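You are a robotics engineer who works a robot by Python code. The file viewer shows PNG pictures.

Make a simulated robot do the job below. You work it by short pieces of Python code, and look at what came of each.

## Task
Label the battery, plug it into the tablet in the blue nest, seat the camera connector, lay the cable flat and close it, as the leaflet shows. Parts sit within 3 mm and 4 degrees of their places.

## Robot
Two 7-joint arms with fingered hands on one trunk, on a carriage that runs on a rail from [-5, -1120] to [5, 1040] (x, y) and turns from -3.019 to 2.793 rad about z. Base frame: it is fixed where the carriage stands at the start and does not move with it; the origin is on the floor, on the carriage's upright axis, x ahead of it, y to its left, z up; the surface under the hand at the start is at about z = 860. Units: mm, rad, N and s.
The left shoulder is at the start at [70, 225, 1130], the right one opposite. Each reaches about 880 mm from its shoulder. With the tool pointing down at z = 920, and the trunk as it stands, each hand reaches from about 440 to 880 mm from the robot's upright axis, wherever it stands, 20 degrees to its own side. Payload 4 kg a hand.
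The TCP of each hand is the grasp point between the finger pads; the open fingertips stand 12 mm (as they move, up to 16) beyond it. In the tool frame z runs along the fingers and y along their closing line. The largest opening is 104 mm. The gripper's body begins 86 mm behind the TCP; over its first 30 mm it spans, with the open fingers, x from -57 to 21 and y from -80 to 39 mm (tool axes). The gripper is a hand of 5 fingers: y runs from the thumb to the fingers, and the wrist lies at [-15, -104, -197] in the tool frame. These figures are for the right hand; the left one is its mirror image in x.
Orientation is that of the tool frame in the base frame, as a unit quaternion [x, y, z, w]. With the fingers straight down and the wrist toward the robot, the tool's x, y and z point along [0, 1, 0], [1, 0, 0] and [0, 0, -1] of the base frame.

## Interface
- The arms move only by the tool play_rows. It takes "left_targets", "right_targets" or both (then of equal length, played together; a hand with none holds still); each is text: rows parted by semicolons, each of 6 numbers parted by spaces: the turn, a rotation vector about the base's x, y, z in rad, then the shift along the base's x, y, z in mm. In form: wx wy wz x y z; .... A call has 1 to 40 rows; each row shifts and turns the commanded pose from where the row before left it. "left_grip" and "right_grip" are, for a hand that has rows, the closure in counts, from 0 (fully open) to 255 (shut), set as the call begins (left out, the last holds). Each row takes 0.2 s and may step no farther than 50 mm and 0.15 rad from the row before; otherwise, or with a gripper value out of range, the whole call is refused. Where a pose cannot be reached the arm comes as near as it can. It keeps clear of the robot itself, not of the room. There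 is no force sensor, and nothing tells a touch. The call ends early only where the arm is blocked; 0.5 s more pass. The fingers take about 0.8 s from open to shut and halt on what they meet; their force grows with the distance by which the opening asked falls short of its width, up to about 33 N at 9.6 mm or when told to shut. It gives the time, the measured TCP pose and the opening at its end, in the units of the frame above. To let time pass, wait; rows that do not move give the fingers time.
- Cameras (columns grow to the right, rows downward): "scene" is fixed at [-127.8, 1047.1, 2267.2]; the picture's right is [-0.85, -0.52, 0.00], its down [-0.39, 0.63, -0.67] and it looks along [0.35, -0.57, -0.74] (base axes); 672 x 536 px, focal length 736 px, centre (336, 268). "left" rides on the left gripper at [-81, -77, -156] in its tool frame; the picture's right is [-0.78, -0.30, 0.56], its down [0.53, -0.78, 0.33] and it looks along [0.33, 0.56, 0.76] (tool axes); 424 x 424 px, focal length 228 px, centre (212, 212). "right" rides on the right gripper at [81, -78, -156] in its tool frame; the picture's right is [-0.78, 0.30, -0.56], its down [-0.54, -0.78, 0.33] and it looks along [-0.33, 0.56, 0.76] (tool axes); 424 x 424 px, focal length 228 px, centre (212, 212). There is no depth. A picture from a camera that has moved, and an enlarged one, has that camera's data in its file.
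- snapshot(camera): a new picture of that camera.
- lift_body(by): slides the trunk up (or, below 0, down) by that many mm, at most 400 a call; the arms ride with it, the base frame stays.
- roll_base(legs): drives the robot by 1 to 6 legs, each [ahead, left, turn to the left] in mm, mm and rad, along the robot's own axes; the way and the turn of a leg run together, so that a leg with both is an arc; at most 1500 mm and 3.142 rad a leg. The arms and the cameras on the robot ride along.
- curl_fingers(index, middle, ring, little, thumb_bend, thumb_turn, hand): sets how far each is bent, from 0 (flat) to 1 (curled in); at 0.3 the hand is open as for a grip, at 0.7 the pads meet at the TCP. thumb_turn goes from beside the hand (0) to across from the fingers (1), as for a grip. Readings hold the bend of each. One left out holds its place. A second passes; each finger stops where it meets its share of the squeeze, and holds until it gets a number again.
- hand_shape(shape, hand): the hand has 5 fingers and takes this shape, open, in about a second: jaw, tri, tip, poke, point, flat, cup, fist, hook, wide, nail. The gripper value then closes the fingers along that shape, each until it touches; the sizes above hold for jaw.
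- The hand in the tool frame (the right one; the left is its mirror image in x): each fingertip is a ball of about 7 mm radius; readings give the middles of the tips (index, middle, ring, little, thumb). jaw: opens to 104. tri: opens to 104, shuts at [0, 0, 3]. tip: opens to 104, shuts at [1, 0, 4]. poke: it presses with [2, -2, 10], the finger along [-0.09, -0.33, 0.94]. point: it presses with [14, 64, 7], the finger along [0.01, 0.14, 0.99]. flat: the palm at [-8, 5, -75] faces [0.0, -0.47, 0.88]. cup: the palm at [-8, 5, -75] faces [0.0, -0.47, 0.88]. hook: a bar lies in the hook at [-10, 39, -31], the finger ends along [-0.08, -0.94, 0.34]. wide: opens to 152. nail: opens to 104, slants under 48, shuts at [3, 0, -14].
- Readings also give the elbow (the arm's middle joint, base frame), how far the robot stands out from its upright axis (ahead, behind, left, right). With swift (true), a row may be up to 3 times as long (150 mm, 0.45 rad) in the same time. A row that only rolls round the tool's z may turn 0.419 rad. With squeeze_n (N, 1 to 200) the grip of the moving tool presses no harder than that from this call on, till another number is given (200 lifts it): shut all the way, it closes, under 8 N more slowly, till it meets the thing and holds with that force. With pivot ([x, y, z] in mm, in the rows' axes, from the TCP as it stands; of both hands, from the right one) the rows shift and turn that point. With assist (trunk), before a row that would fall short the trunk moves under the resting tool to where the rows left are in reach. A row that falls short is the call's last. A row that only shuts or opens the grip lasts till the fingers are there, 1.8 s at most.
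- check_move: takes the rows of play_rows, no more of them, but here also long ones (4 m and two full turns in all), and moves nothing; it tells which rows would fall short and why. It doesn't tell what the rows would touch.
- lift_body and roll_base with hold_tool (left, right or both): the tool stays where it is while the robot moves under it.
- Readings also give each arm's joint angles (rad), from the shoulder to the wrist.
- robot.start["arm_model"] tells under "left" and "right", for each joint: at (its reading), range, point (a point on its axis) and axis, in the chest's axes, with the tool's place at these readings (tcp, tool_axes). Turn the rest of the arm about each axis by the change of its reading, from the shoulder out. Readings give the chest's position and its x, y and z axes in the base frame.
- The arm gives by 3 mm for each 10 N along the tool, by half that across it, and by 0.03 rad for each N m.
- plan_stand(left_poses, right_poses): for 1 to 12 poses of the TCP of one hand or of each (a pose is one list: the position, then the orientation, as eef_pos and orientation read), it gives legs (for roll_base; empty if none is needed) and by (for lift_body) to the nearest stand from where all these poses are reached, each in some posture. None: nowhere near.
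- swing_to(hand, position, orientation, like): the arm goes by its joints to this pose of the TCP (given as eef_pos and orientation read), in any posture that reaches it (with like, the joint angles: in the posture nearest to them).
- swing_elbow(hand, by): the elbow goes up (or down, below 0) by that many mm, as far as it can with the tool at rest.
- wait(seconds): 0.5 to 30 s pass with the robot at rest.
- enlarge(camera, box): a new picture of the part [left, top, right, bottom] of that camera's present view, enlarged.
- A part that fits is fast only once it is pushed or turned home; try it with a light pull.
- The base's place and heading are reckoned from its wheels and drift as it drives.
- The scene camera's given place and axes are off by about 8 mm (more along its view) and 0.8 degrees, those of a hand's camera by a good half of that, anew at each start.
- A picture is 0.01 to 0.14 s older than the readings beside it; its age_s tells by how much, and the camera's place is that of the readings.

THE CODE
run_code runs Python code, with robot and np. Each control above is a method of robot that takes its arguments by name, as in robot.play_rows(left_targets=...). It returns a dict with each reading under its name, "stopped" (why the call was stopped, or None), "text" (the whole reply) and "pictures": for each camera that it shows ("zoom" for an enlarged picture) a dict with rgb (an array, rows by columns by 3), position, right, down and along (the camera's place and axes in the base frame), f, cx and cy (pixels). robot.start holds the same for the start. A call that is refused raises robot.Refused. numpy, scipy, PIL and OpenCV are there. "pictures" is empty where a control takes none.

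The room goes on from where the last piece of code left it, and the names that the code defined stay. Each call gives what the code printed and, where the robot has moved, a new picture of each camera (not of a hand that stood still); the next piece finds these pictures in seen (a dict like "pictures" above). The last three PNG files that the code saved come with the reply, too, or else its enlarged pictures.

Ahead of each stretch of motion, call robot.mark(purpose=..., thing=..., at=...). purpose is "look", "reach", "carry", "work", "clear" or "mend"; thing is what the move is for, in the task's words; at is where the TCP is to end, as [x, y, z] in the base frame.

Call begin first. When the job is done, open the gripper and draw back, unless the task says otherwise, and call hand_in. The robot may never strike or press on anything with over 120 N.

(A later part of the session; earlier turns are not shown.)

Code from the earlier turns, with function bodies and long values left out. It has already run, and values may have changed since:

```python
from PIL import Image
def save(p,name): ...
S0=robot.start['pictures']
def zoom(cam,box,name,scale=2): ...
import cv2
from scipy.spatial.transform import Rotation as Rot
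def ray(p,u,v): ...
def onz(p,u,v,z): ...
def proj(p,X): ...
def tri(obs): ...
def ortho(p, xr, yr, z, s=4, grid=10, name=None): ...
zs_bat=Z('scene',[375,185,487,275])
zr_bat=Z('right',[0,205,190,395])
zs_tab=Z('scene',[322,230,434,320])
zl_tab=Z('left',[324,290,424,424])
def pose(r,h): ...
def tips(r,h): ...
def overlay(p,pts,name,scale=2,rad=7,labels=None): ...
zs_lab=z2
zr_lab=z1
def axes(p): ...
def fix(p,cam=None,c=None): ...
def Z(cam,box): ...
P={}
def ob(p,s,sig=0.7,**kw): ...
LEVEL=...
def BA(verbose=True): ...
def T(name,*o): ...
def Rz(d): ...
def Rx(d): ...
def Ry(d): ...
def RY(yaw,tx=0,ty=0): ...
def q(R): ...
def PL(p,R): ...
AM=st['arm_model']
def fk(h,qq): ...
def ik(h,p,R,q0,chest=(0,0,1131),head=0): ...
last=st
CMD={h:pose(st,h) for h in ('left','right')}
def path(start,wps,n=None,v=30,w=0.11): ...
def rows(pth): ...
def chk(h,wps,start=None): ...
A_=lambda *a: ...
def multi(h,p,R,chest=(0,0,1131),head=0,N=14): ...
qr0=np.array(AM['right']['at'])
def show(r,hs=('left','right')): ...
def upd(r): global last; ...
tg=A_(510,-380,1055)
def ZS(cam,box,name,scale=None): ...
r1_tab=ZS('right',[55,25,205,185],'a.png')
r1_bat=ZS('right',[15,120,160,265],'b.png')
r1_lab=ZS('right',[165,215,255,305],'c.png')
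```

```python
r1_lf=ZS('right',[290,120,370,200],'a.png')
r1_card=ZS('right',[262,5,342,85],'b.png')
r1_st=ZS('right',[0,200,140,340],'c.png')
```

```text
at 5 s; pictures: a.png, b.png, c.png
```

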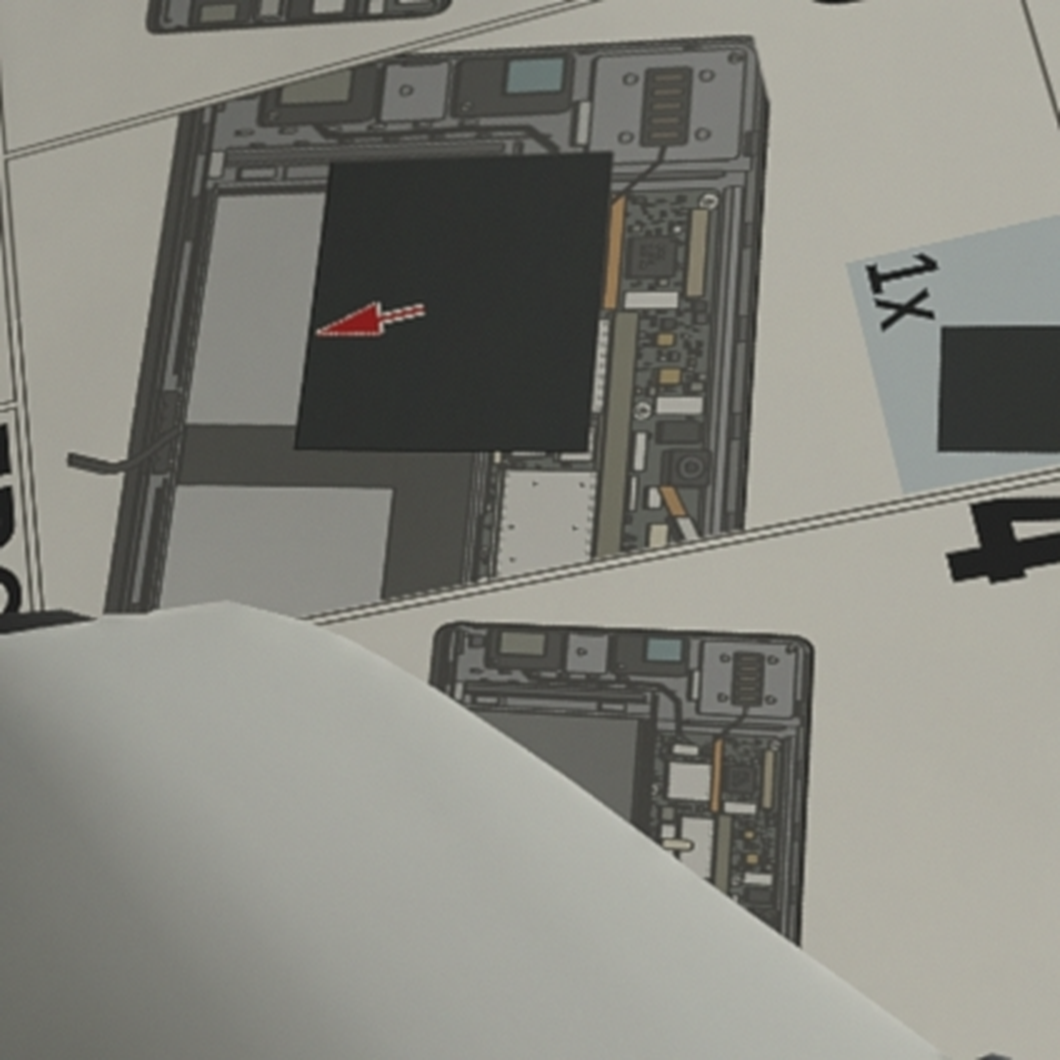

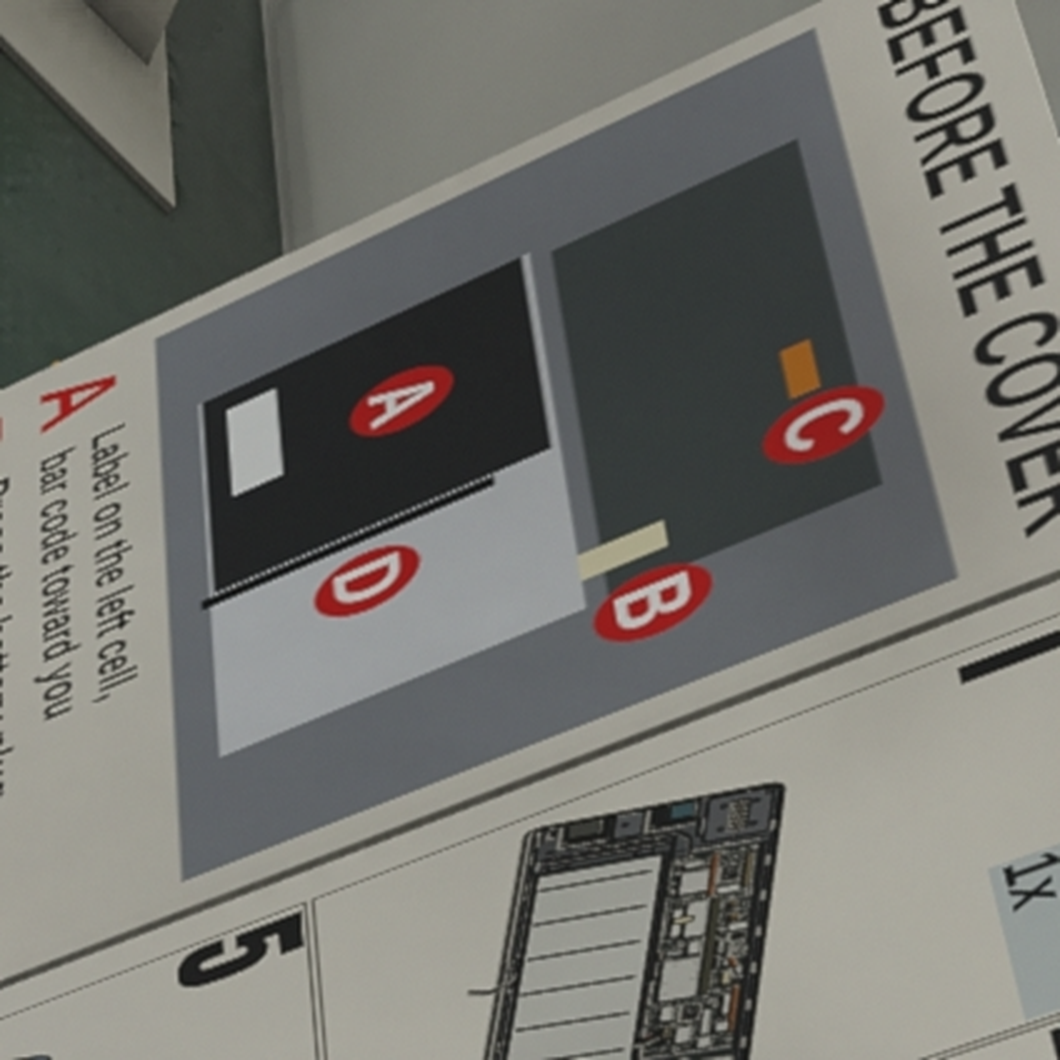

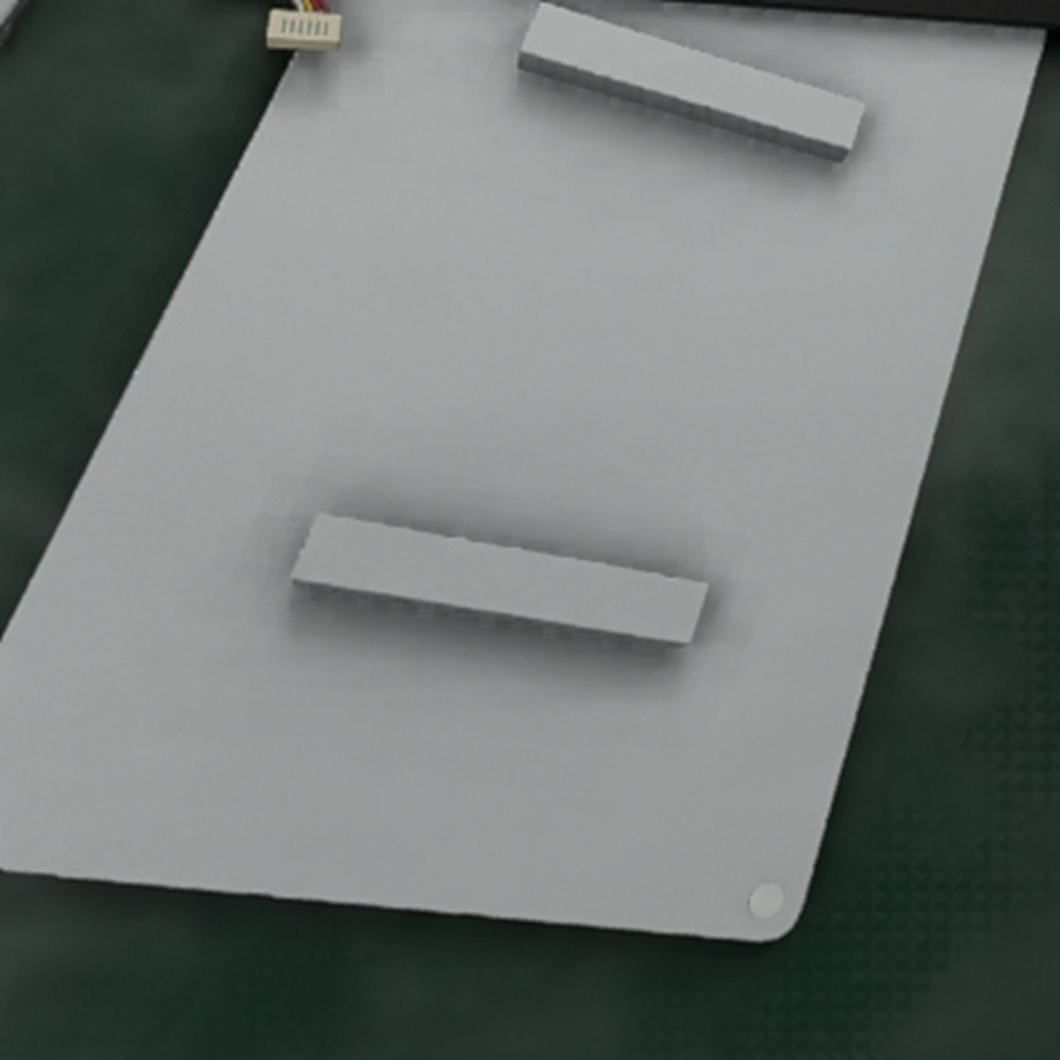

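```python
ob(r1_tab,2.5,ndotNR=(220,727),ndotFR=(770,968),scrFR=(814,791),scrFL=(889,463),disc=(718,778),scrA=(230,637),scrB=(292,594),scrC=(437,690),scrD=(550,743),scrE=(709,740),scrF=(675,621),scrG=(737,424),covcam=(919,40),cabtip=(128,95),cabbase=(387,325),scrH=(395,310),scrI=(373,351),scrJ=(503,103),scrK=(920,381),ndotFL=(913,351),cdot=(924,240),dimple1=(889,414),dimple2=(835,379),dimple3=(846,345))
ob(zs_tab,2,scrA=(1165,413),scrB=(1091,464),scrC=(964,369),scrD=(850,322),scrE=(637,341),scrF=(626,471),scrG=(424,729),cabtip=(1208,707),cabbase=(909,754),scrH=(888,787),scrI=(932,727))
ob(zl_tab,2,scrK=(463,372),ndotFL=(390,408),cdot=(125,509))
ob(r1_bat,2.5,c1in=(620,489),c2in=(520,481),c1far=(973,527),c2far=(102,436),c1near=(626,228),c2near=(532,209),batA=(983,607),batB=(79,540),plug=(185,609),bar2a=(726,684),bar2b=(413,587),bar2c=(391,635),bar2d=(709,729),batD=(124,132))
ob(zs_bat,2,c2near=(545,824),bar2d=(488,456),bar2c=(707,541),bar2a=(469,480),bar2b=(689,566),batD=(836,879))
ob(r1_st,2.5,sdot=(766,900),bar1=(690,642)); ob(zs_bat,2,bar1=(665,229)); ob(zr_bat,2,bar1=(684,405),bar2d=(457,296))
ob(r1_lab,2.5,lab1=(909,550),lab3=(131,589),lab4=(546,129),li=(474,756),lin3=(275,748),lin4=(668,262),lfBR=(672,191),st1=(536,152),st2=(233,489))
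ob(zs_lab,2,1.2,st1=(594,764),st2=(1099,602),lin3=(1143,434),lin4=(467,652)); ob(zr_lab,2.5,st1=(194,322),st2=(435,778),lin3=(652,829),lin4=(339,241))
ob(r1_card,2.5,cardBR=(182,881),cardW=(220,757),cardW2=(584,608))
LEVEL+=[(['st1','st2','lab3','lin3','lin4'],0.3),(['bar2a','bar2b','bar2c','bar2d','bar1'],0.3),(['scrE','scrF','scrG','scrFL'],0.3),(['ndotFL','ndotFR'],0.3)]
_=BA()
# card rectification through the tablet outline
src=np.float32([[155,339],[815,28],[957,576],[182,881]]);dst=np.float32([[0,0],[0,157],[240,157],[240,0]])
H=cv2.getPerspectiveTransform(src,dst)
for n,uv in dict(batNL=(199,405),batFL=(528,253),batFR=(584,608),batNR=(220,757),labNL=(203,403),labFL=(522,257),labFR=(550,447),labNR=(215,592),cab0=(203,605),cab1=(493,480)).items():
    print(n,cv2.perspectiveTransform(np.float32([[uv]]),H).ravel())
```

```text
scene [ 0.72 -0.05  0.47] [-1.82  0.1   2.93] sd [0.1  0.11 0.12] [3.82 3.13 4.26]
left [-0.3  0.2 -0.2] [1.75 1.38 3.18] sd [0.23 0.25 0.13] [1.49 1.27 1.54]
right [ 0.06 -0.67  0.15] [-1.28 -1.11  7.09] sd [0.12 0.12 0.11] [0.92 0.85 0.94]
arrow5 [671.23  97.97 913.37] [1.12 1.1  1.52]
bar1 [ 445.84 -396.08  875.19] [0.62 0.64 1.24]
bar2a [ 446.45 -296.72  875.25] [0.58 0.59 1.22]
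bar2b [ 390.97 -296.65  875.4 ] [0.62 0.62 1.22]
bar2c [ 390.88 -306.43  875.27] [0.62 0.62 1.22]
bar2d [ 446.3  -306.28  875.11] [0.58 0.58 1.22]
batA [ 492.11 -261.16  872.94] [0.57 0.57 1.23]
batB [ 343.19 -304.1   870.19] [0.66 0.65 1.29]
batD [ 321.11 -227.31  873.26] [0.73 0.7  1.25]
c1far [ 485.86 -242.68  872.71] [0.56 0.56 1.21]
c1in [ 417.2  -262.43  871.99] [0.59 0.59 1.24]
c1near [ 400.53 -205.17  874.51] [0.63 0.6  1.21]
c2far [ 339.21 -284.85  871.13] [0.67 0.64 1.27]
c2in [ 400.12 -267.32  871.49] [0.6  0.59 1.24]
c2near [ 383.71 -209.43  873.5 ] [0.67 0.65 1.22]
cabbase [368.06 -53.63 880.81] [0.83 0.8  1.2 ]
cabtip [309.88 -69.43 914.24] [0.89 0.84 1.18]
cam5 [682.54  90.38 934.24] [1.1  1.06 1.49]
cardBR [705.02 175.04 963.57] [1.12 1.21 1.1 ]
cardW [709.25 209.99 971.01] [1.18 1.29 1.11]
cardW2 [ 742.9   209.65 1029.95] [1.18 1.27 1.08]
cdot [505.44 148.34 866.98] [1.12 1.17 1.45]
covcam [483.47 239.3  878.36] [1.29 1.23 1.24]
dimple1 [504.6   32.56 878.99] [0.85 0.83 1.13]
dimple2 [484.65  32.77 879.08] [0.85 0.82 1.14]
dimple3 [484.81  50.65 879.06] [0.88 0.85 1.13]
disc [ 480.43 -144.04  880.16] [0.62 0.59 1.16]
lab1 [ 648.34 -330.38  920.79] [0.65 0.63 1.15]
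lab2 [ 599.37 -403.08  920.72] [0.68 0.71 1.18]
lab3 [ 534.85 -359.52  920.49] [0.54 0.56 1.14]
lab4 [ 583.7  -286.88  920.51] [0.54 0.54 1.13]
lfBL [644.57 156.44 865.83] [1.24 1.27 1.4 ]
lfBR [ 641.29 -263.09  866.29] [0.75 0.68 1.31]
li [ 582.18 -369.85  920.7 ] [0.59 0.59 1.16]
li0 [ 687.13   84.97 1176.94] [1.05 0.98 1.09]
lin1 [ 676.78 -344.85  920.72] [0.76 0.73 1.21]
lin2 [ 623.42 -424.21  920.53] [0.79 0.88 1.28]
lin3 [ 555.46 -373.56  920.53] [0.57 0.58 1.15]
lin4 [ 604.7  -300.34  920.58] [0.58 0.57 1.13]
ll0 [ 685.69  134.65 1199.55] [1.15 1.19 1.24]
lm0 [ 687.97  101.88 1176.12] [1.04 1.   1.09]
lr0 [ 688.29  118.76 1180.08] [1.03 1.   1.07]
lt [ 568.06   90.7  1178.28] [1.22 1.13 1.41]
ndotFL [508.91  75.33 874.02] [0.95 0.96 1.2 ]
ndotFR [ 507.1  -190.16  873.87] [0.58 0.57 1.16]
ndotNR [ 371.5  -189.42  873.85] [0.68 0.67 1.17]
plug [ 361.7  -312.83  876.67] [0.64 0.63 1.27]
ri [ 506.62 -350.52 1110.41] [1.01 1.06 1.17]
rm [ 507.48 -367.41 1108.65] [1.23 1.13 1.3 ]
rr [ 507.82 -384.   1112.97] [1.23 1.16 1.28]
rt [ 388.98 -355.9  1110.98] [0.82 1.11 1.25]
scrA [ 366.52 -169.21  879.5 ] [0.7  0.69 1.21]
scrB [ 373.8  -148.64  878.35] [0.71 0.7  1.2 ]
scrC [ 409.55 -157.95  880.33] [0.67 0.66 1.19]
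scrD [ 437.48 -157.82  880.29] [0.65 0.65 1.18]
scrE [ 475.59 -131.03  877.86] [0.66 0.67 1.13]
scrF [458.82 -96.29 877.72] [0.71 0.7  1.13]
scrFL [508.56  12.35 877.73] [0.81 0.8  1.12]
scrFR [ 507.49 -130.3   877.76] [0.62 0.61 1.13]
scrG [459.57 -10.33 877.71] [0.82 0.8  1.13]
scrH [368.13 -44.79 879.03] [0.85 0.81 1.2 ]
scrI [367.72 -63.56 879.74] [0.82 0.79 1.2 ]
scrJ [368.92  71.34 870.  ] [ 38.87 448.68 300.  ]
scrK [511.7   55.59 879.57] [0.9  0.91 1.33]
sdot [ 469.82 -432.67  867.19] [0.66 0.7  1.4 ]
st1 [ 582.37 -290.75  920.46] [0.54 0.54 1.12]
st2 [ 545.66 -345.19  920.28] [0.54 0.55 1.14]
twz [ 318.12 -401.35  869.29] [0.76 0.9  1.48]
cost 41.810857758245035 488 [('bar1', 'right', [0.1, 1.4])]
batNL [42.03 10.04]
batFL [41.6  89.01]
batFR [198.01  88.91]
batNR [198.09   9.93]
labNL [41.95 11.05]
labFL [42.16 87.59]
labFR [129.32  87.21]
labNR [129.44  11.1 ]
cab0 [132.78   8.14]
cab1 [132.77  74.5 ]
at 5 s; pictures: none, as the robot has not moved
```

```python
def go(L=None,R=None,lg=None,rg=None,n=None,v=35,w=0.11,extra=0,hs=None,**kw):
    d={h:wp for h,wp in (('left',L),('right',R)) if wp is not None}
    if n is None: n=max(len(path(CMD[h],wp,None,v,w))-1 for h,wp in d.items())
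    args=dict(kw);pt={}
    for h,wp in d.items():
        pt[h]=path(CMD[h],wp,n,v,w); pt[h]+= [pt[h][-1]]*extra; args[h+'_targets']=rows(pt[h])
    if lg is not None: args['left_grip']=int(lg)
    if rg is not None: args['right_grip']=int(rg)
    r=upd(robot.play_rows(**args))
    for h in d: CMD[h]=pt[h][-1]
    print('rows',n+extra); show(r,hs or list(d)); 
    if r['stopped']: print(r['text'])
    return r
robot.mark(purpose='reach',thing='battery',at=[365,-256,876])
r=upd(robot.hand_shape(shape='tip',hand='left')); show(r,['left'])
r=go(L=[(A_(465,-45,1040),RY(-30))],lg=32)
```

```text
t 6.0 stopped None
left [ 628.2   91.1 1180.1] err [0. 0. 0.] [0. 0. 0.] gap 97.7 q [1.836, 0.408, -1.197, 1.398, 1.187, -1.71, 0.897] elbow [376.0, 343.9, 1214.2]
   tips [[0.2, 57.8, 1.0], [9.0, -3.6, -46.4], [25.0, -6.9, -52.6], [36.2, -8.0, -54.6], [-0.3, -58.6, 1.7]] [0.31, 0.92, 0.93, 0.92, 0.33, 0.97]
rows 10
t 8.8 stopped None
left [ 466.   -43.6 1039.8] err [ 1.   1.4 -0.2] [-0.26 -0.02 -0.1 ] gap 91.2 q [1.58, 0.361, -1.237, 2.009, 1.145, -1.567, 1.059] elbow [392.1, 327.0, 1139.8]
   tips [[-0.1, 52.8, 4.2], [8.1, -4.0, -46.1], [25.0, -6.9, -55.0], [36.8, -7.7, -62.4], [0.1, -53.3, 3.0]] [0.34, 0.93, 0.95, 0.96, 0.35, 0.98]
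at 9 s; pictures: scene, left
```

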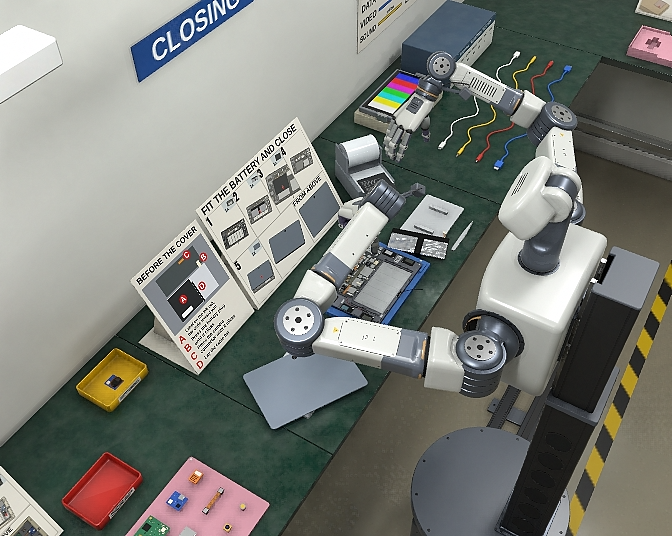

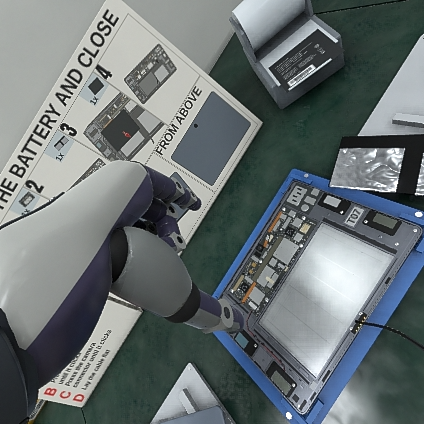

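```python
l1_tabA=ZS('left',[225,165,385,325],'a.png')
l1_tabB=ZS('left',[264,264,424,424],'b.png')
l1_s4=ZS('left',[112,40,182,110],'c.png')
```

```text
at 9 s; pictures: a.png, b.png, c.png
```

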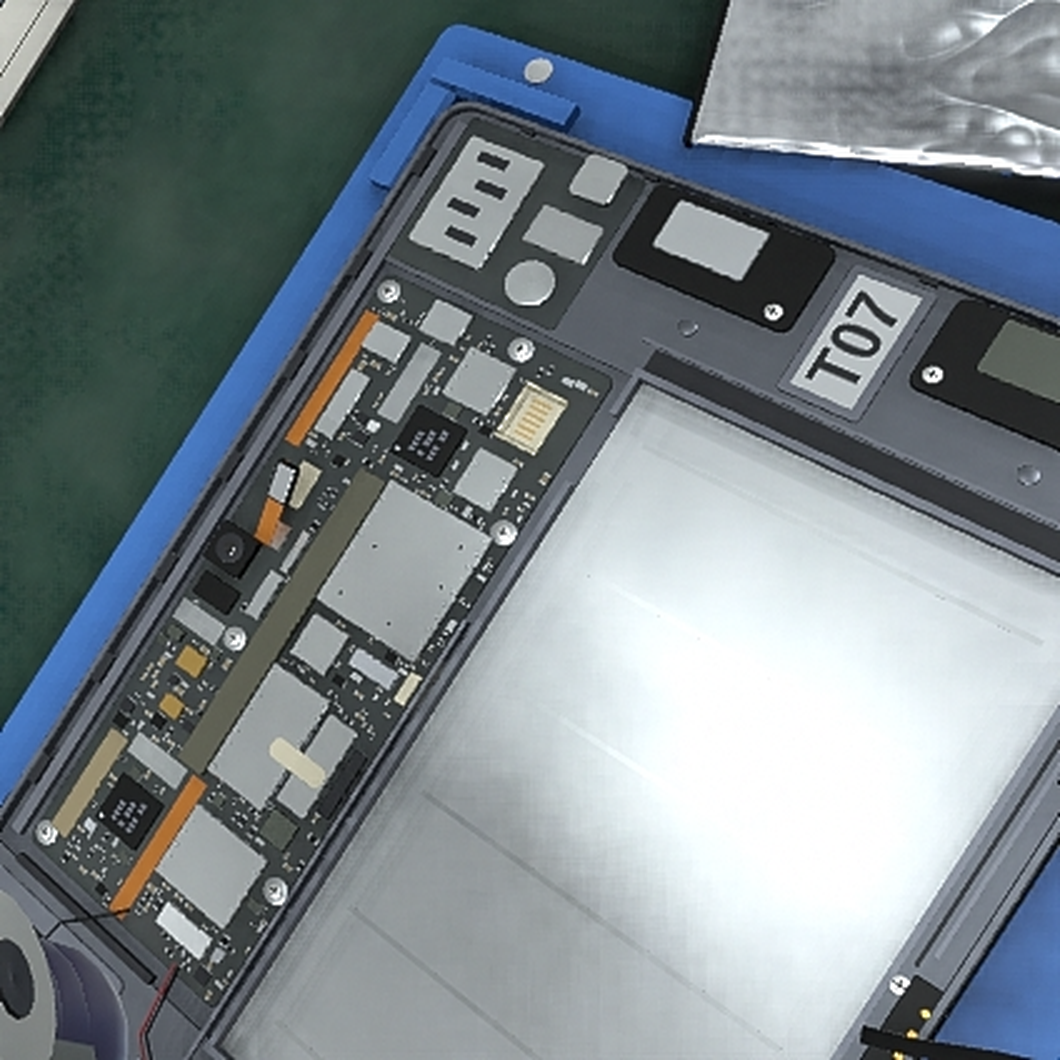

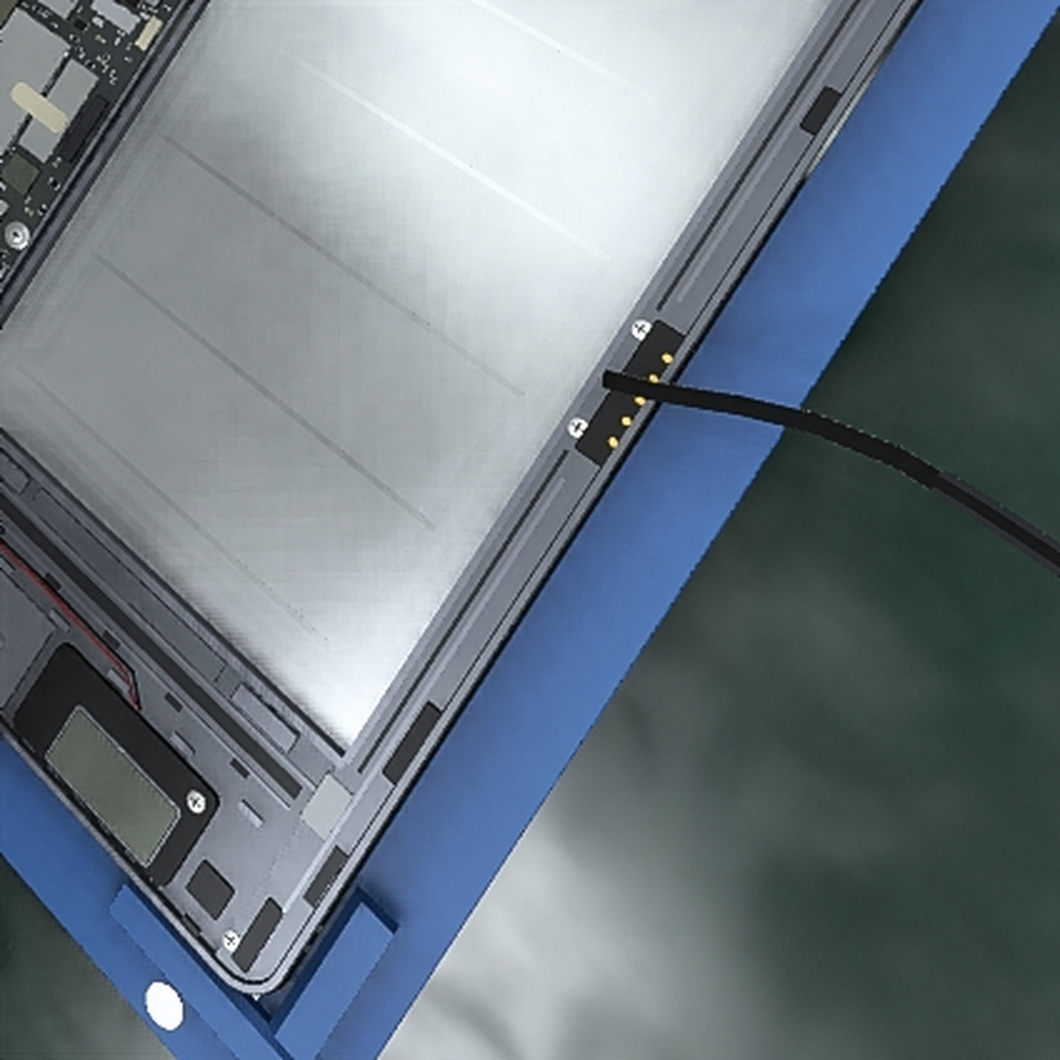

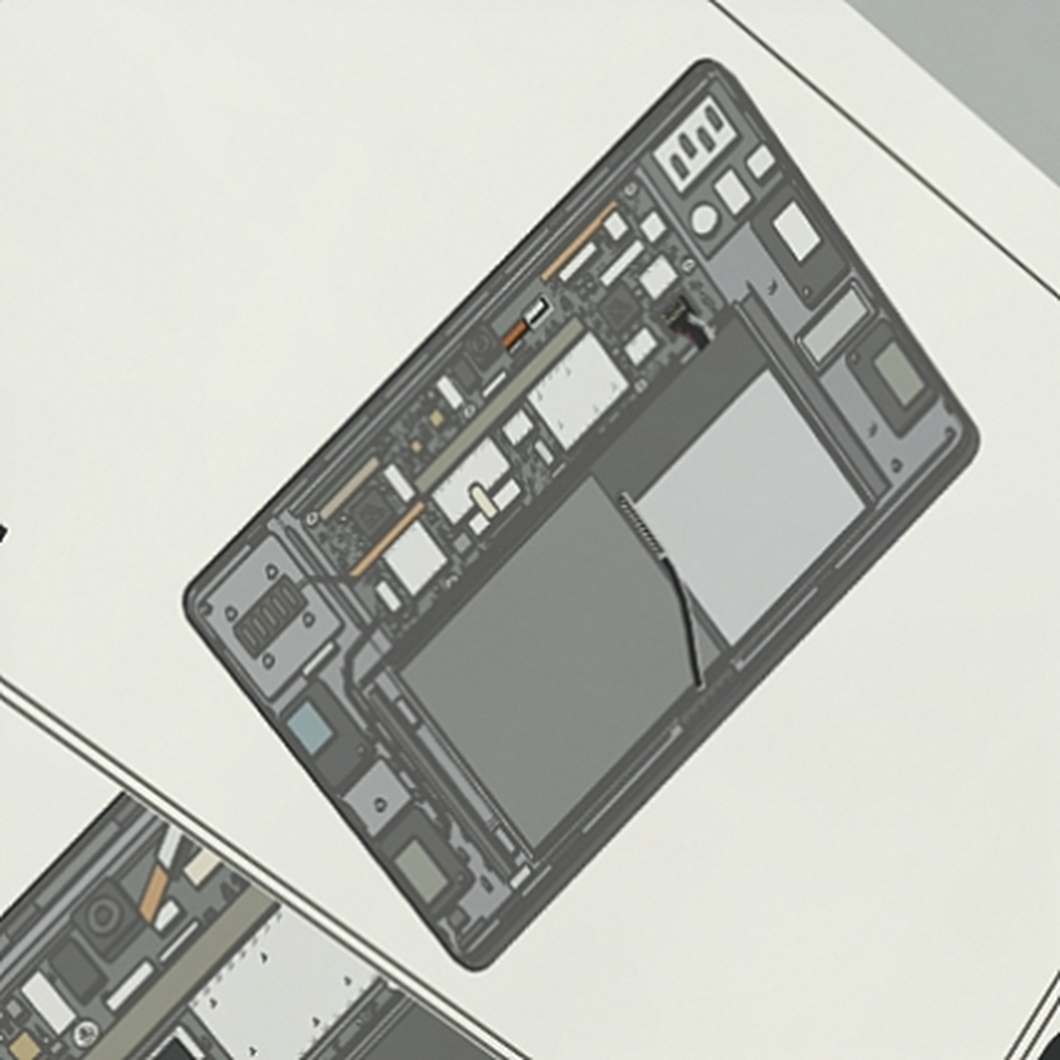

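```python
l1_lab=ZS('left',[255,15,355,115],'a.png')
l1_bat=ZS('left',[304,105,424,225],'b.png')
l1_con=ZS('left',[245,195,315,265],'c.png')
```

```text
at 9 s; pictures: a.png, b.png, c.png
```

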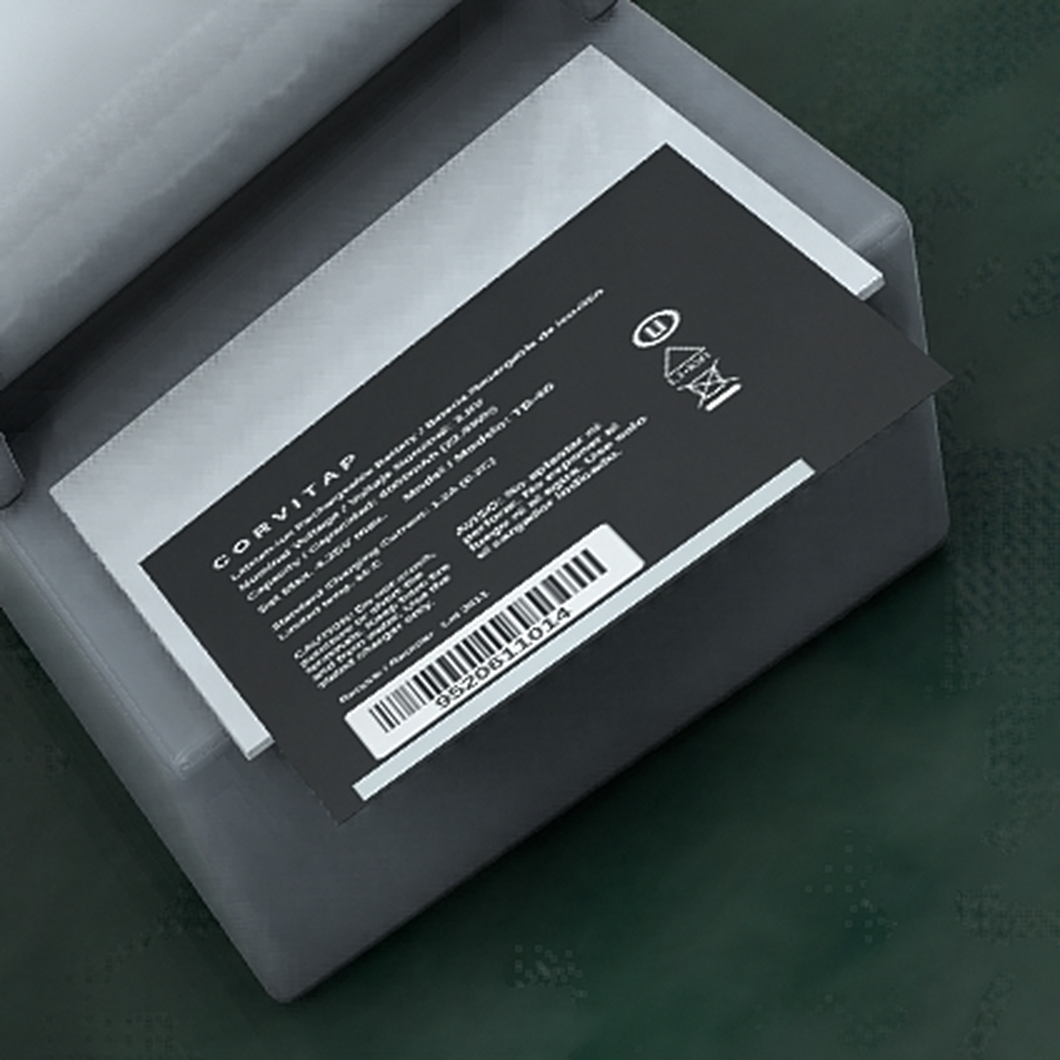

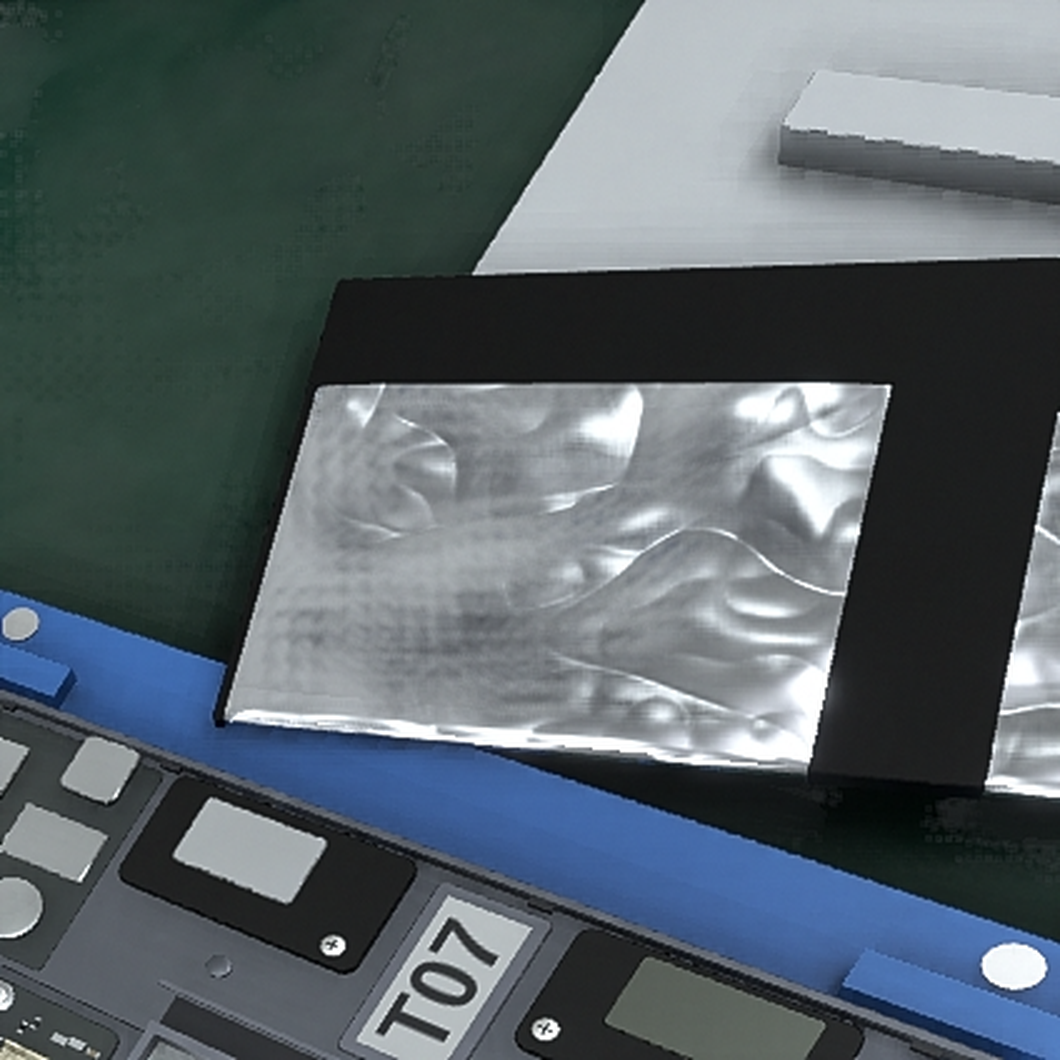

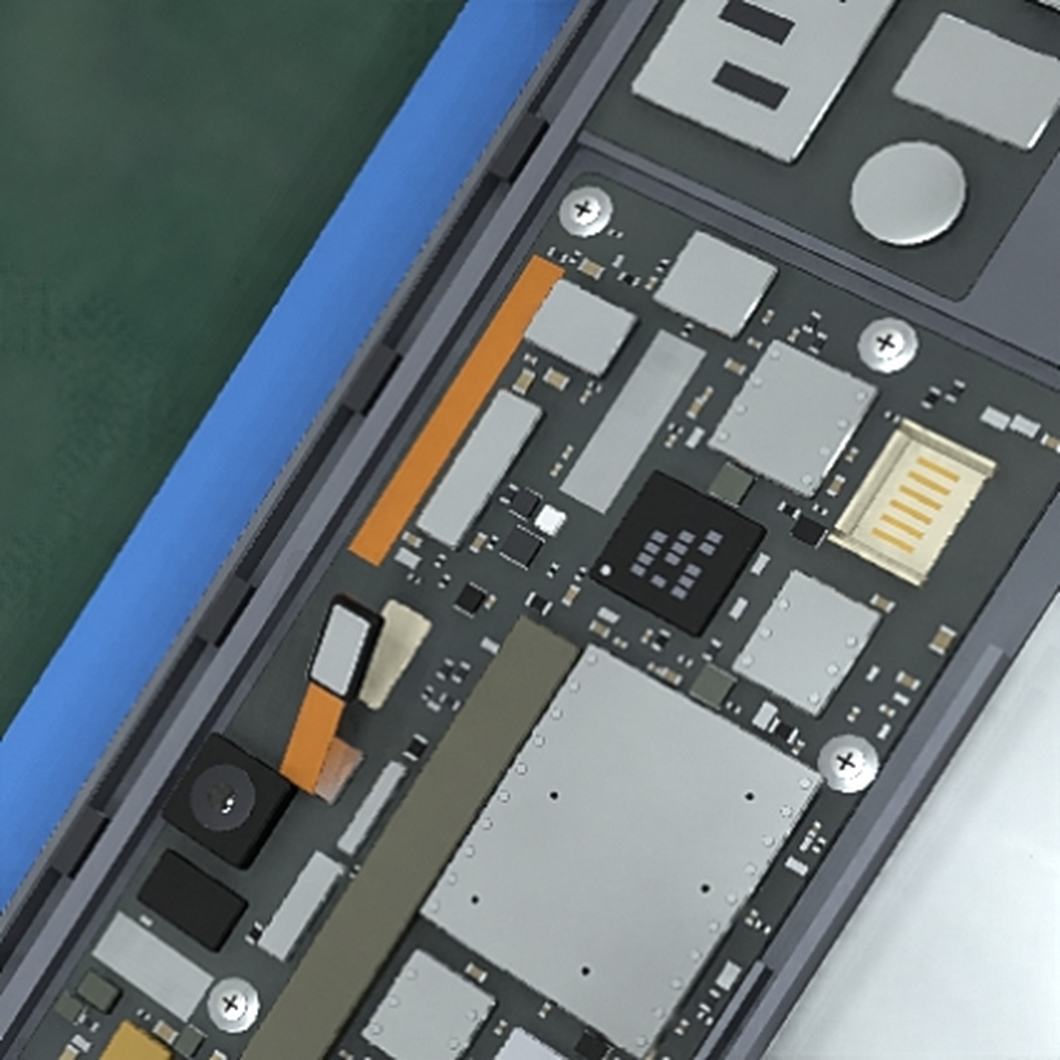

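```python
ob(l1_tabA,2.5,ndotFR=(538,70),scrFR=(387,290),scrE=(519,349),scrF=(503,532),scrG=(274,890),scrFL=(45,831),scrD=(772,312),scrC=(932,374),disc=(528,283),scrI=(899,985),scrM=(232,637),cabbase=(862,1034))
ob(l1_tabB,2.5,scrI=(640,328),scrH=(577,427),scrJ=(230,940),scrN=(195,802),ndotNL=(164,1005),cabbase=(604,379),scrG=(15,234))
ob(r1_tab,2.5,scrN=(540,155),ndotNL=(525,92),scrM=(822,567)); ob(zs_tab,2,scrM=(366,552),con=(425,413))
ob(l1_con,2.5,1.2,scrFR=(584,210),scrE=(886,344),scrF=(846,762),scrM=(232,1004),disc=(908,193),con=(340,648))
ob(l1_lab,2.5,lab1=(136,561),lab2=(665,143),lab3=(954,379),lab4=(337,826),li=(655,328),lin1=(50,490),lin2=(590,44),st1=(363,801),st2=(815,469),lin3=(856,296),lin4=(270,738))
ob(l1_bat,2.5,ndotFR=(20,624),ndotNR=(1014,966),c1in=(891,384),c1far=(316,387),batA=(338,281),bar2d=(818,70),bar2a=(782,126),scrD=(332,945),scrC=(545,1027))
LEVEL+=[(['ndotNL','ndotFR'],0.3)]
_=BA(['scrFR','scrFL','scrG','scrF','scrJ','scrA','scrN','scrK','scrI','scrH','con','cabbase','cabtip','lab1','lab2','lab3','lab4','lin3','lin4','batA','batB','batD','c1near','c2near','c1in','c2in','c1far','c2far','bar2b','bar2c','sdot','ndotNR','ndotFR','ndotNL','ndotFL','lfBR','lfBL','plug','covcam','cdot'])
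src={'scrFR':(630,190),'scrE':(688,265),'scrF':(640,386),'scrG':(450,583),'scrFL':(312,518),'scrM':(469,411),'scrB':(896,465),'scrA':(948,431),'scrK':(206,608),'dimple1':(271,570),'dimple2':(308,620),'dimple3':(268,661),'scrD':(806,291),'scrC':(854,356),'scrN':(457,876),'disc':(705,219)}
H4,_m=cv2.findHomography(np.float32(list(src.values())),np.float32([P[n][:2] for n in src]))
print({n:np.round(cv2.perspectiveTransform(np.float32([[uv]]),H4).ravel()-P[n][:2],1).tolist() for n,uv in src.items()})
s=4;Mo=np.array([[0,-s,90*s],[-s,0,550*s],[0,0,1.]])
im=cv2.warpPerspective(cv2.resize(l1_s4['rgb'],None,fx=2.5,fy=2.5,interpolation=cv2.INTER_CUBIC),Mo@H4,(1200,920))
im=np.clip((im.astype(float)-40)*1.8,0,255).astype(np.uint8)
for x in range(320,551,20):
    for y in range(-200,91,20): cv2.circle(im,((90-y)*s,(550-x)*s),1,(255,0,0),-1)
Image.fromarray(im).save('a.png')
a=ortho(fix(l1_tabA),(320,550),(-210,90),878,s=4,grid=20);b=ortho(fix(l1_tabB),(320,550),(-210,90),878,s=4,grid=20)
Image.fromarray(np.where((a.sum(2)>0)[...,None]&(a[...,2:]>0),a,b)).save('b.png')
a=ortho(fix(r1_tab),(320,550),(-210,90),878,s=4,grid=20,name='c.png')
```

```text
scene [ 0.7  -0.04  0.35] [-1.47 -0.79  4.43] sd [0.09 0.1  0.09] [3.34 2.85 3.2 ]
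left [-0.52  0.13 -0.22] [2.65 1.15 3.53] sd [0.12 0.14 0.08] [0.84 0.71 0.95]
right [ 0.09 -0.76  0.08] [-0.54 -1.39  6.86] sd [0.1  0.1  0.09] [0.79 0.77 0.86]
bar2b [ 390.91 -296.74  876.55] [0.55 0.57 1.05]
bar2c [ 390.84 -306.51  876.41] [0.56 0.57 1.05]
batA [ 491.84 -261.16  873.97] [0.51 0.52 1.06]
batB [ 343.2  -304.27  871.37] [0.57 0.58 1.12]
batD [ 321.03 -227.61  874.43] [0.59 0.6  1.09]
c1far [ 485.58 -242.74  873.79] [0.5  0.5  1.05]
c1in [ 417.03 -262.55  873.11] [0.5  0.52 1.06]
c1near [ 400.31 -205.35  875.57] [0.53 0.53 1.06]
c2far [ 339.2  -285.05  872.32] [0.57 0.56 1.1 ]
c2in [ 400.   -267.43  872.59] [0.53 0.53 1.08]
c2near [ 383.52 -209.64  874.58] [0.57 0.57 1.06]
cabbase [367.73 -54.04 881.82] [0.61 0.56 1.04]
cabtip [309.62 -69.91 915.28] [0.67 0.69 1.04]
cdot [504.46 147.95 867.77] [0.84 0.92 1.35]
con [500.11 -81.64 887.76] [0.61 0.58 1.11]
covcam [482.36 238.78 879.15] [0.96 0.91 1.1 ]
lab1 [ 648.15 -329.96  921.62] [0.61 0.58 1.  ]
lab2 [ 599.32 -402.67  921.53] [0.64 0.67 1.03]
lab3 [ 534.78 -359.24  921.25] [0.52 0.53 0.99]
lab4 [ 583.59 -286.53  921.19] [0.52 0.5  0.98]
lfBL [643.26 156.36 866.62] [0.98 1.01 1.27]
lfBR [ 640.89 -262.78  867.09] [0.71 0.64 1.18]
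lin3 [ 555.32 -373.26  921.35] [0.55 0.55 1.  ]
lin4 [ 604.36 -300.02  921.3 ] [0.55 0.53 0.98]
ndotFL [508.13  75.05 874.93] [0.73 0.75 1.06]
ndotFR [ 506.67 -190.12  874.82] [0.5  0.49 1.  ]
ndotNL [372.52  75.26 874.89] [0.77 0.83 1.07]
ndotNR [ 371.24 -189.54  874.84] [0.53 0.53 1.02]
plug [ 361.71 -312.95  877.83] [0.56 0.56 1.11]
scrA [ 366.3  -169.49  880.57] [0.57 0.59 1.06]
scrF [458.43 -96.35 878.69] [0.54 0.52 0.99]
scrFL [507.94  12.19 878.64] [0.63 0.61 0.98]
scrFR [ 507.1  -130.35  878.73] [0.51 0.5  0.99]
scrG [459.01 -10.53 878.67] [0.62 0.59 0.99]
scrH [367.52 -45.05 880.12] [0.63 0.59 1.05]
scrI [367.32 -63.97 880.75] [0.6  0.56 1.05]
scrJ [369.52  56.66 880.4 ] [0.74 0.86 1.32]
scrK [510.97  55.38 880.32] [0.7  0.72 1.22]
scrN [383.4   44.46 880.89] [0.72 0.83 1.29]
sdot [ 469.86 -432.45  868.3 ] [0.63 0.65 1.21]
cost 57.394744488882864 600 [('bar1', 'right', [0.2, 1.5])]
{'scrFR': [-0.2, 0.3], 'scrE': [-0.7, -0.2], 'scrF': [-1.1, 0.1], 'scrG': [-1.5, 0.3], 'scrFL': [-0.7, -0.1], 'scrM': [-0.6, -0.1], 'scrB': [-1.5, -0.2], 'scrA': [0.6, -0.0], 'scrK': [0.9, 0.1], 'dimple1': [1.0, -0.2], 'dimple2': [-0.0, -0.0], 'dimple3': [-0.0, -0.1], 'scrD': [1.2, 0.3], 'scrC': [0.8, 0.0], 'scrN': [0.7, 0.0], 'disc': [1.3, -0.2]}
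at 9 s; pictures: a.png, b.png, c.png
```

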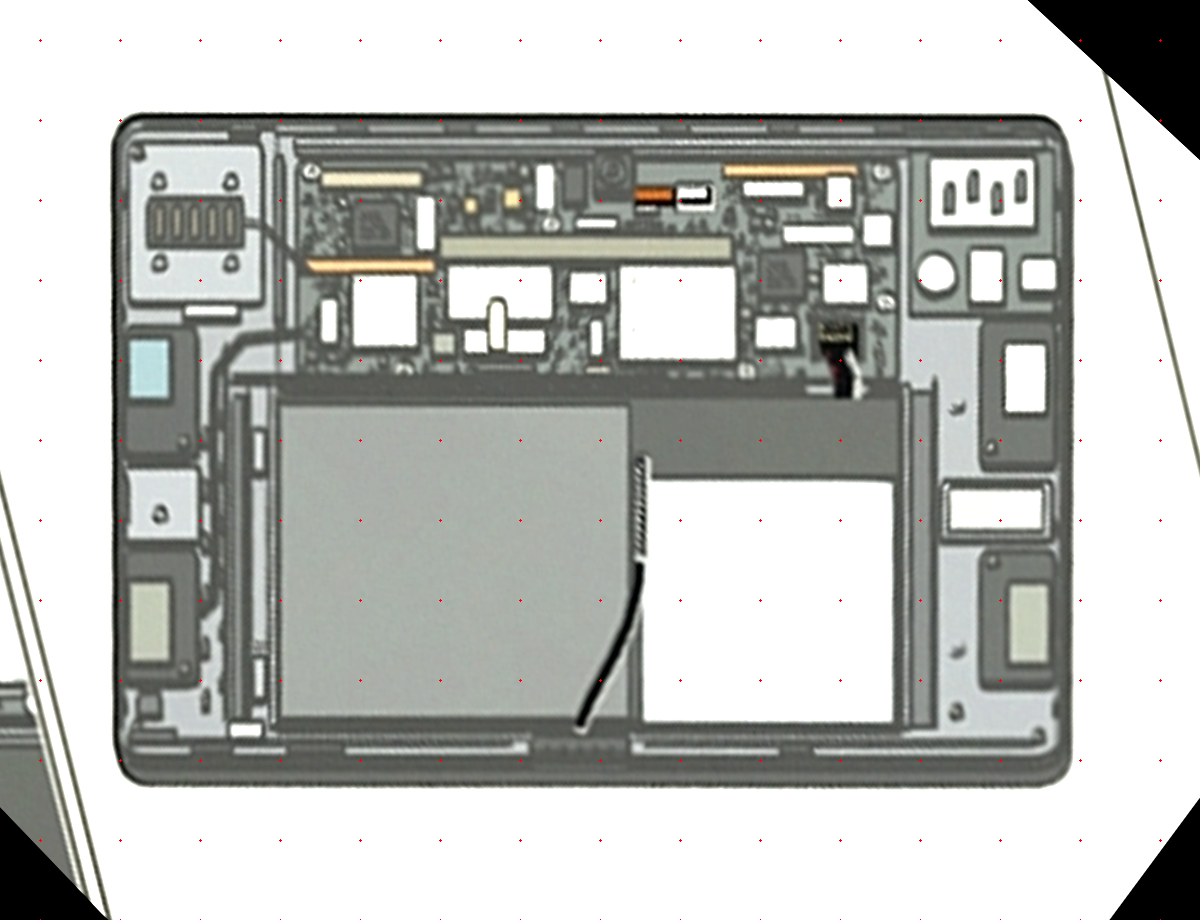

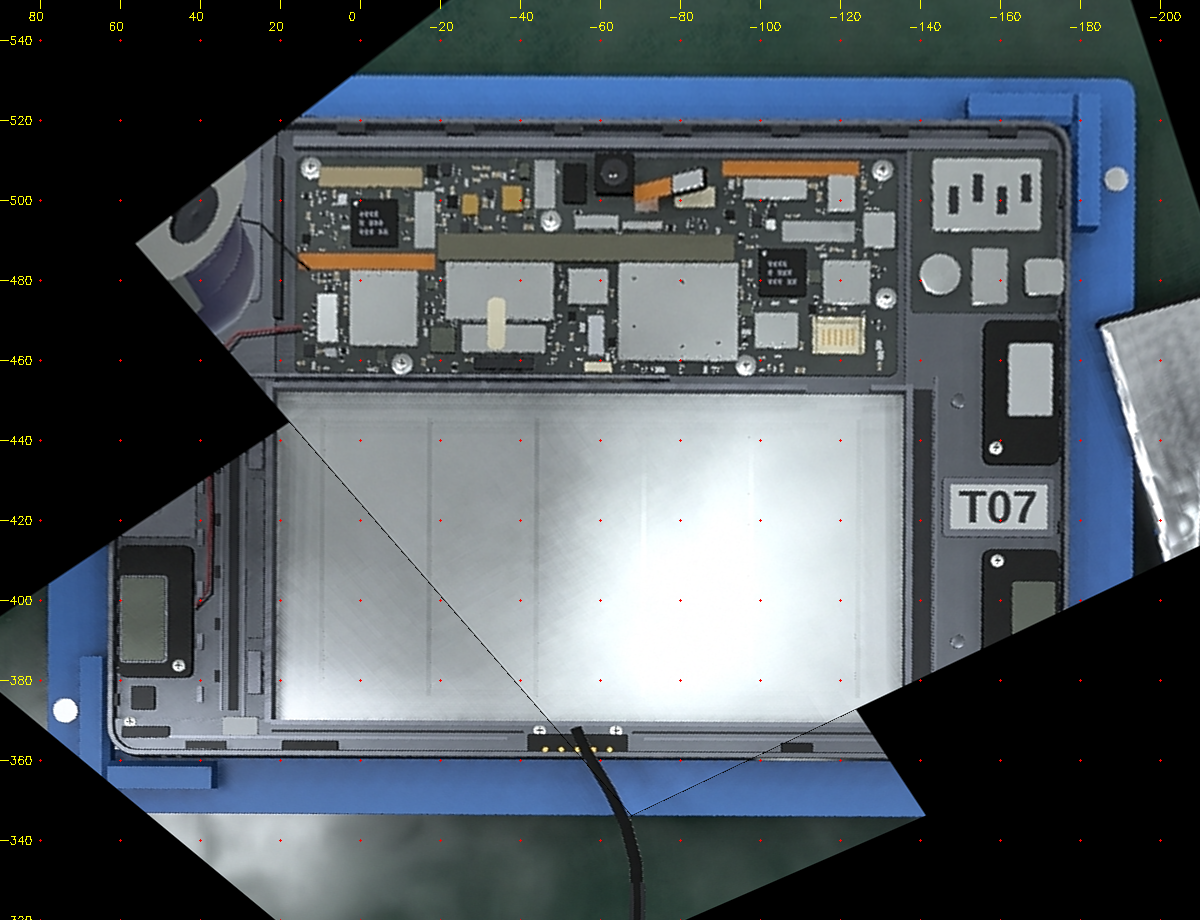

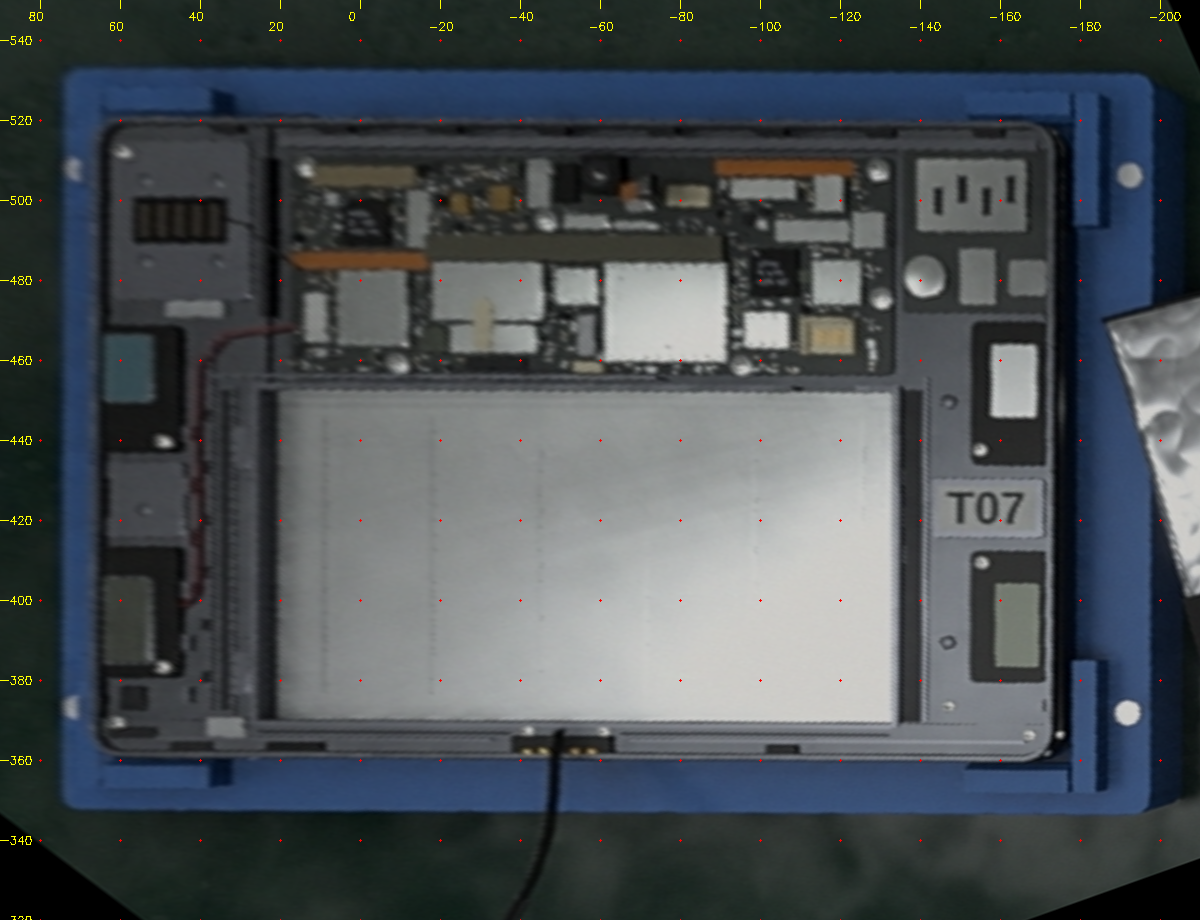

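```python
bu=(P['batB']-P['batA'])[:2]; bu/=np.linalg.norm(bu); bv=A_(-bu[1],bu[0]); bc=((P['batA']+P['batD'])/2)[:2]
byaw=np.degrees(np.arctan2(bv[1],bv[0])); print(bu,bv,bc,byaw)
g=bc+41*bu+0.3*bv; Rg=RY(byaw,-1.5)
print(g,Rg@A_(0,50,4.5),Rg@A_(0,-50,3.3))
```

```text
[-0.96 -0.28] [ 0.28 -0.96] [ 406.44 -244.39] -73.82469568624926
[ 367.15 -256.1 ] [ 13.96 -48.12  -3.19] [-13.9   47.92  -4.61]
at 9 s; pictures: none, as the robot has not moved
```

```python
r=go(L=[(A_(385,-225,965),RY(-68,-1.5)),(A_(g[0],g[1],925),Rg,20),(A_(g[0],g[1],900),Rg,14)],lg=42)
l2=ZS('left',[150,130,400,380],'a.png')
r2=ZS('right',[10,110,160,260],'b.png')
```

```text
rows 13
t 11.9 stopped None
left [ 366.  -255.4  898.7] err [-1.15  0.7  -1.3 ] [0.19 0.24 0.26] gap 84.6 q [1.438, -0.106, -1.564, 1.693, 1.084, -1.035, 0.606] elbow [401.8, 167.8, 1083.0]
   tips [[0.6, 49.9, 3.3], [9.2, -3.3, -48.2], [25.0, -6.9, -55.0], [36.8, -7.7, -62.4], [0.0, -51.6, 3.0]] [0.37, 0.93, 0.95, 0.96, 0.38, 0.99]
at 12 s; pictures: scene, left, a.png, b.png
```

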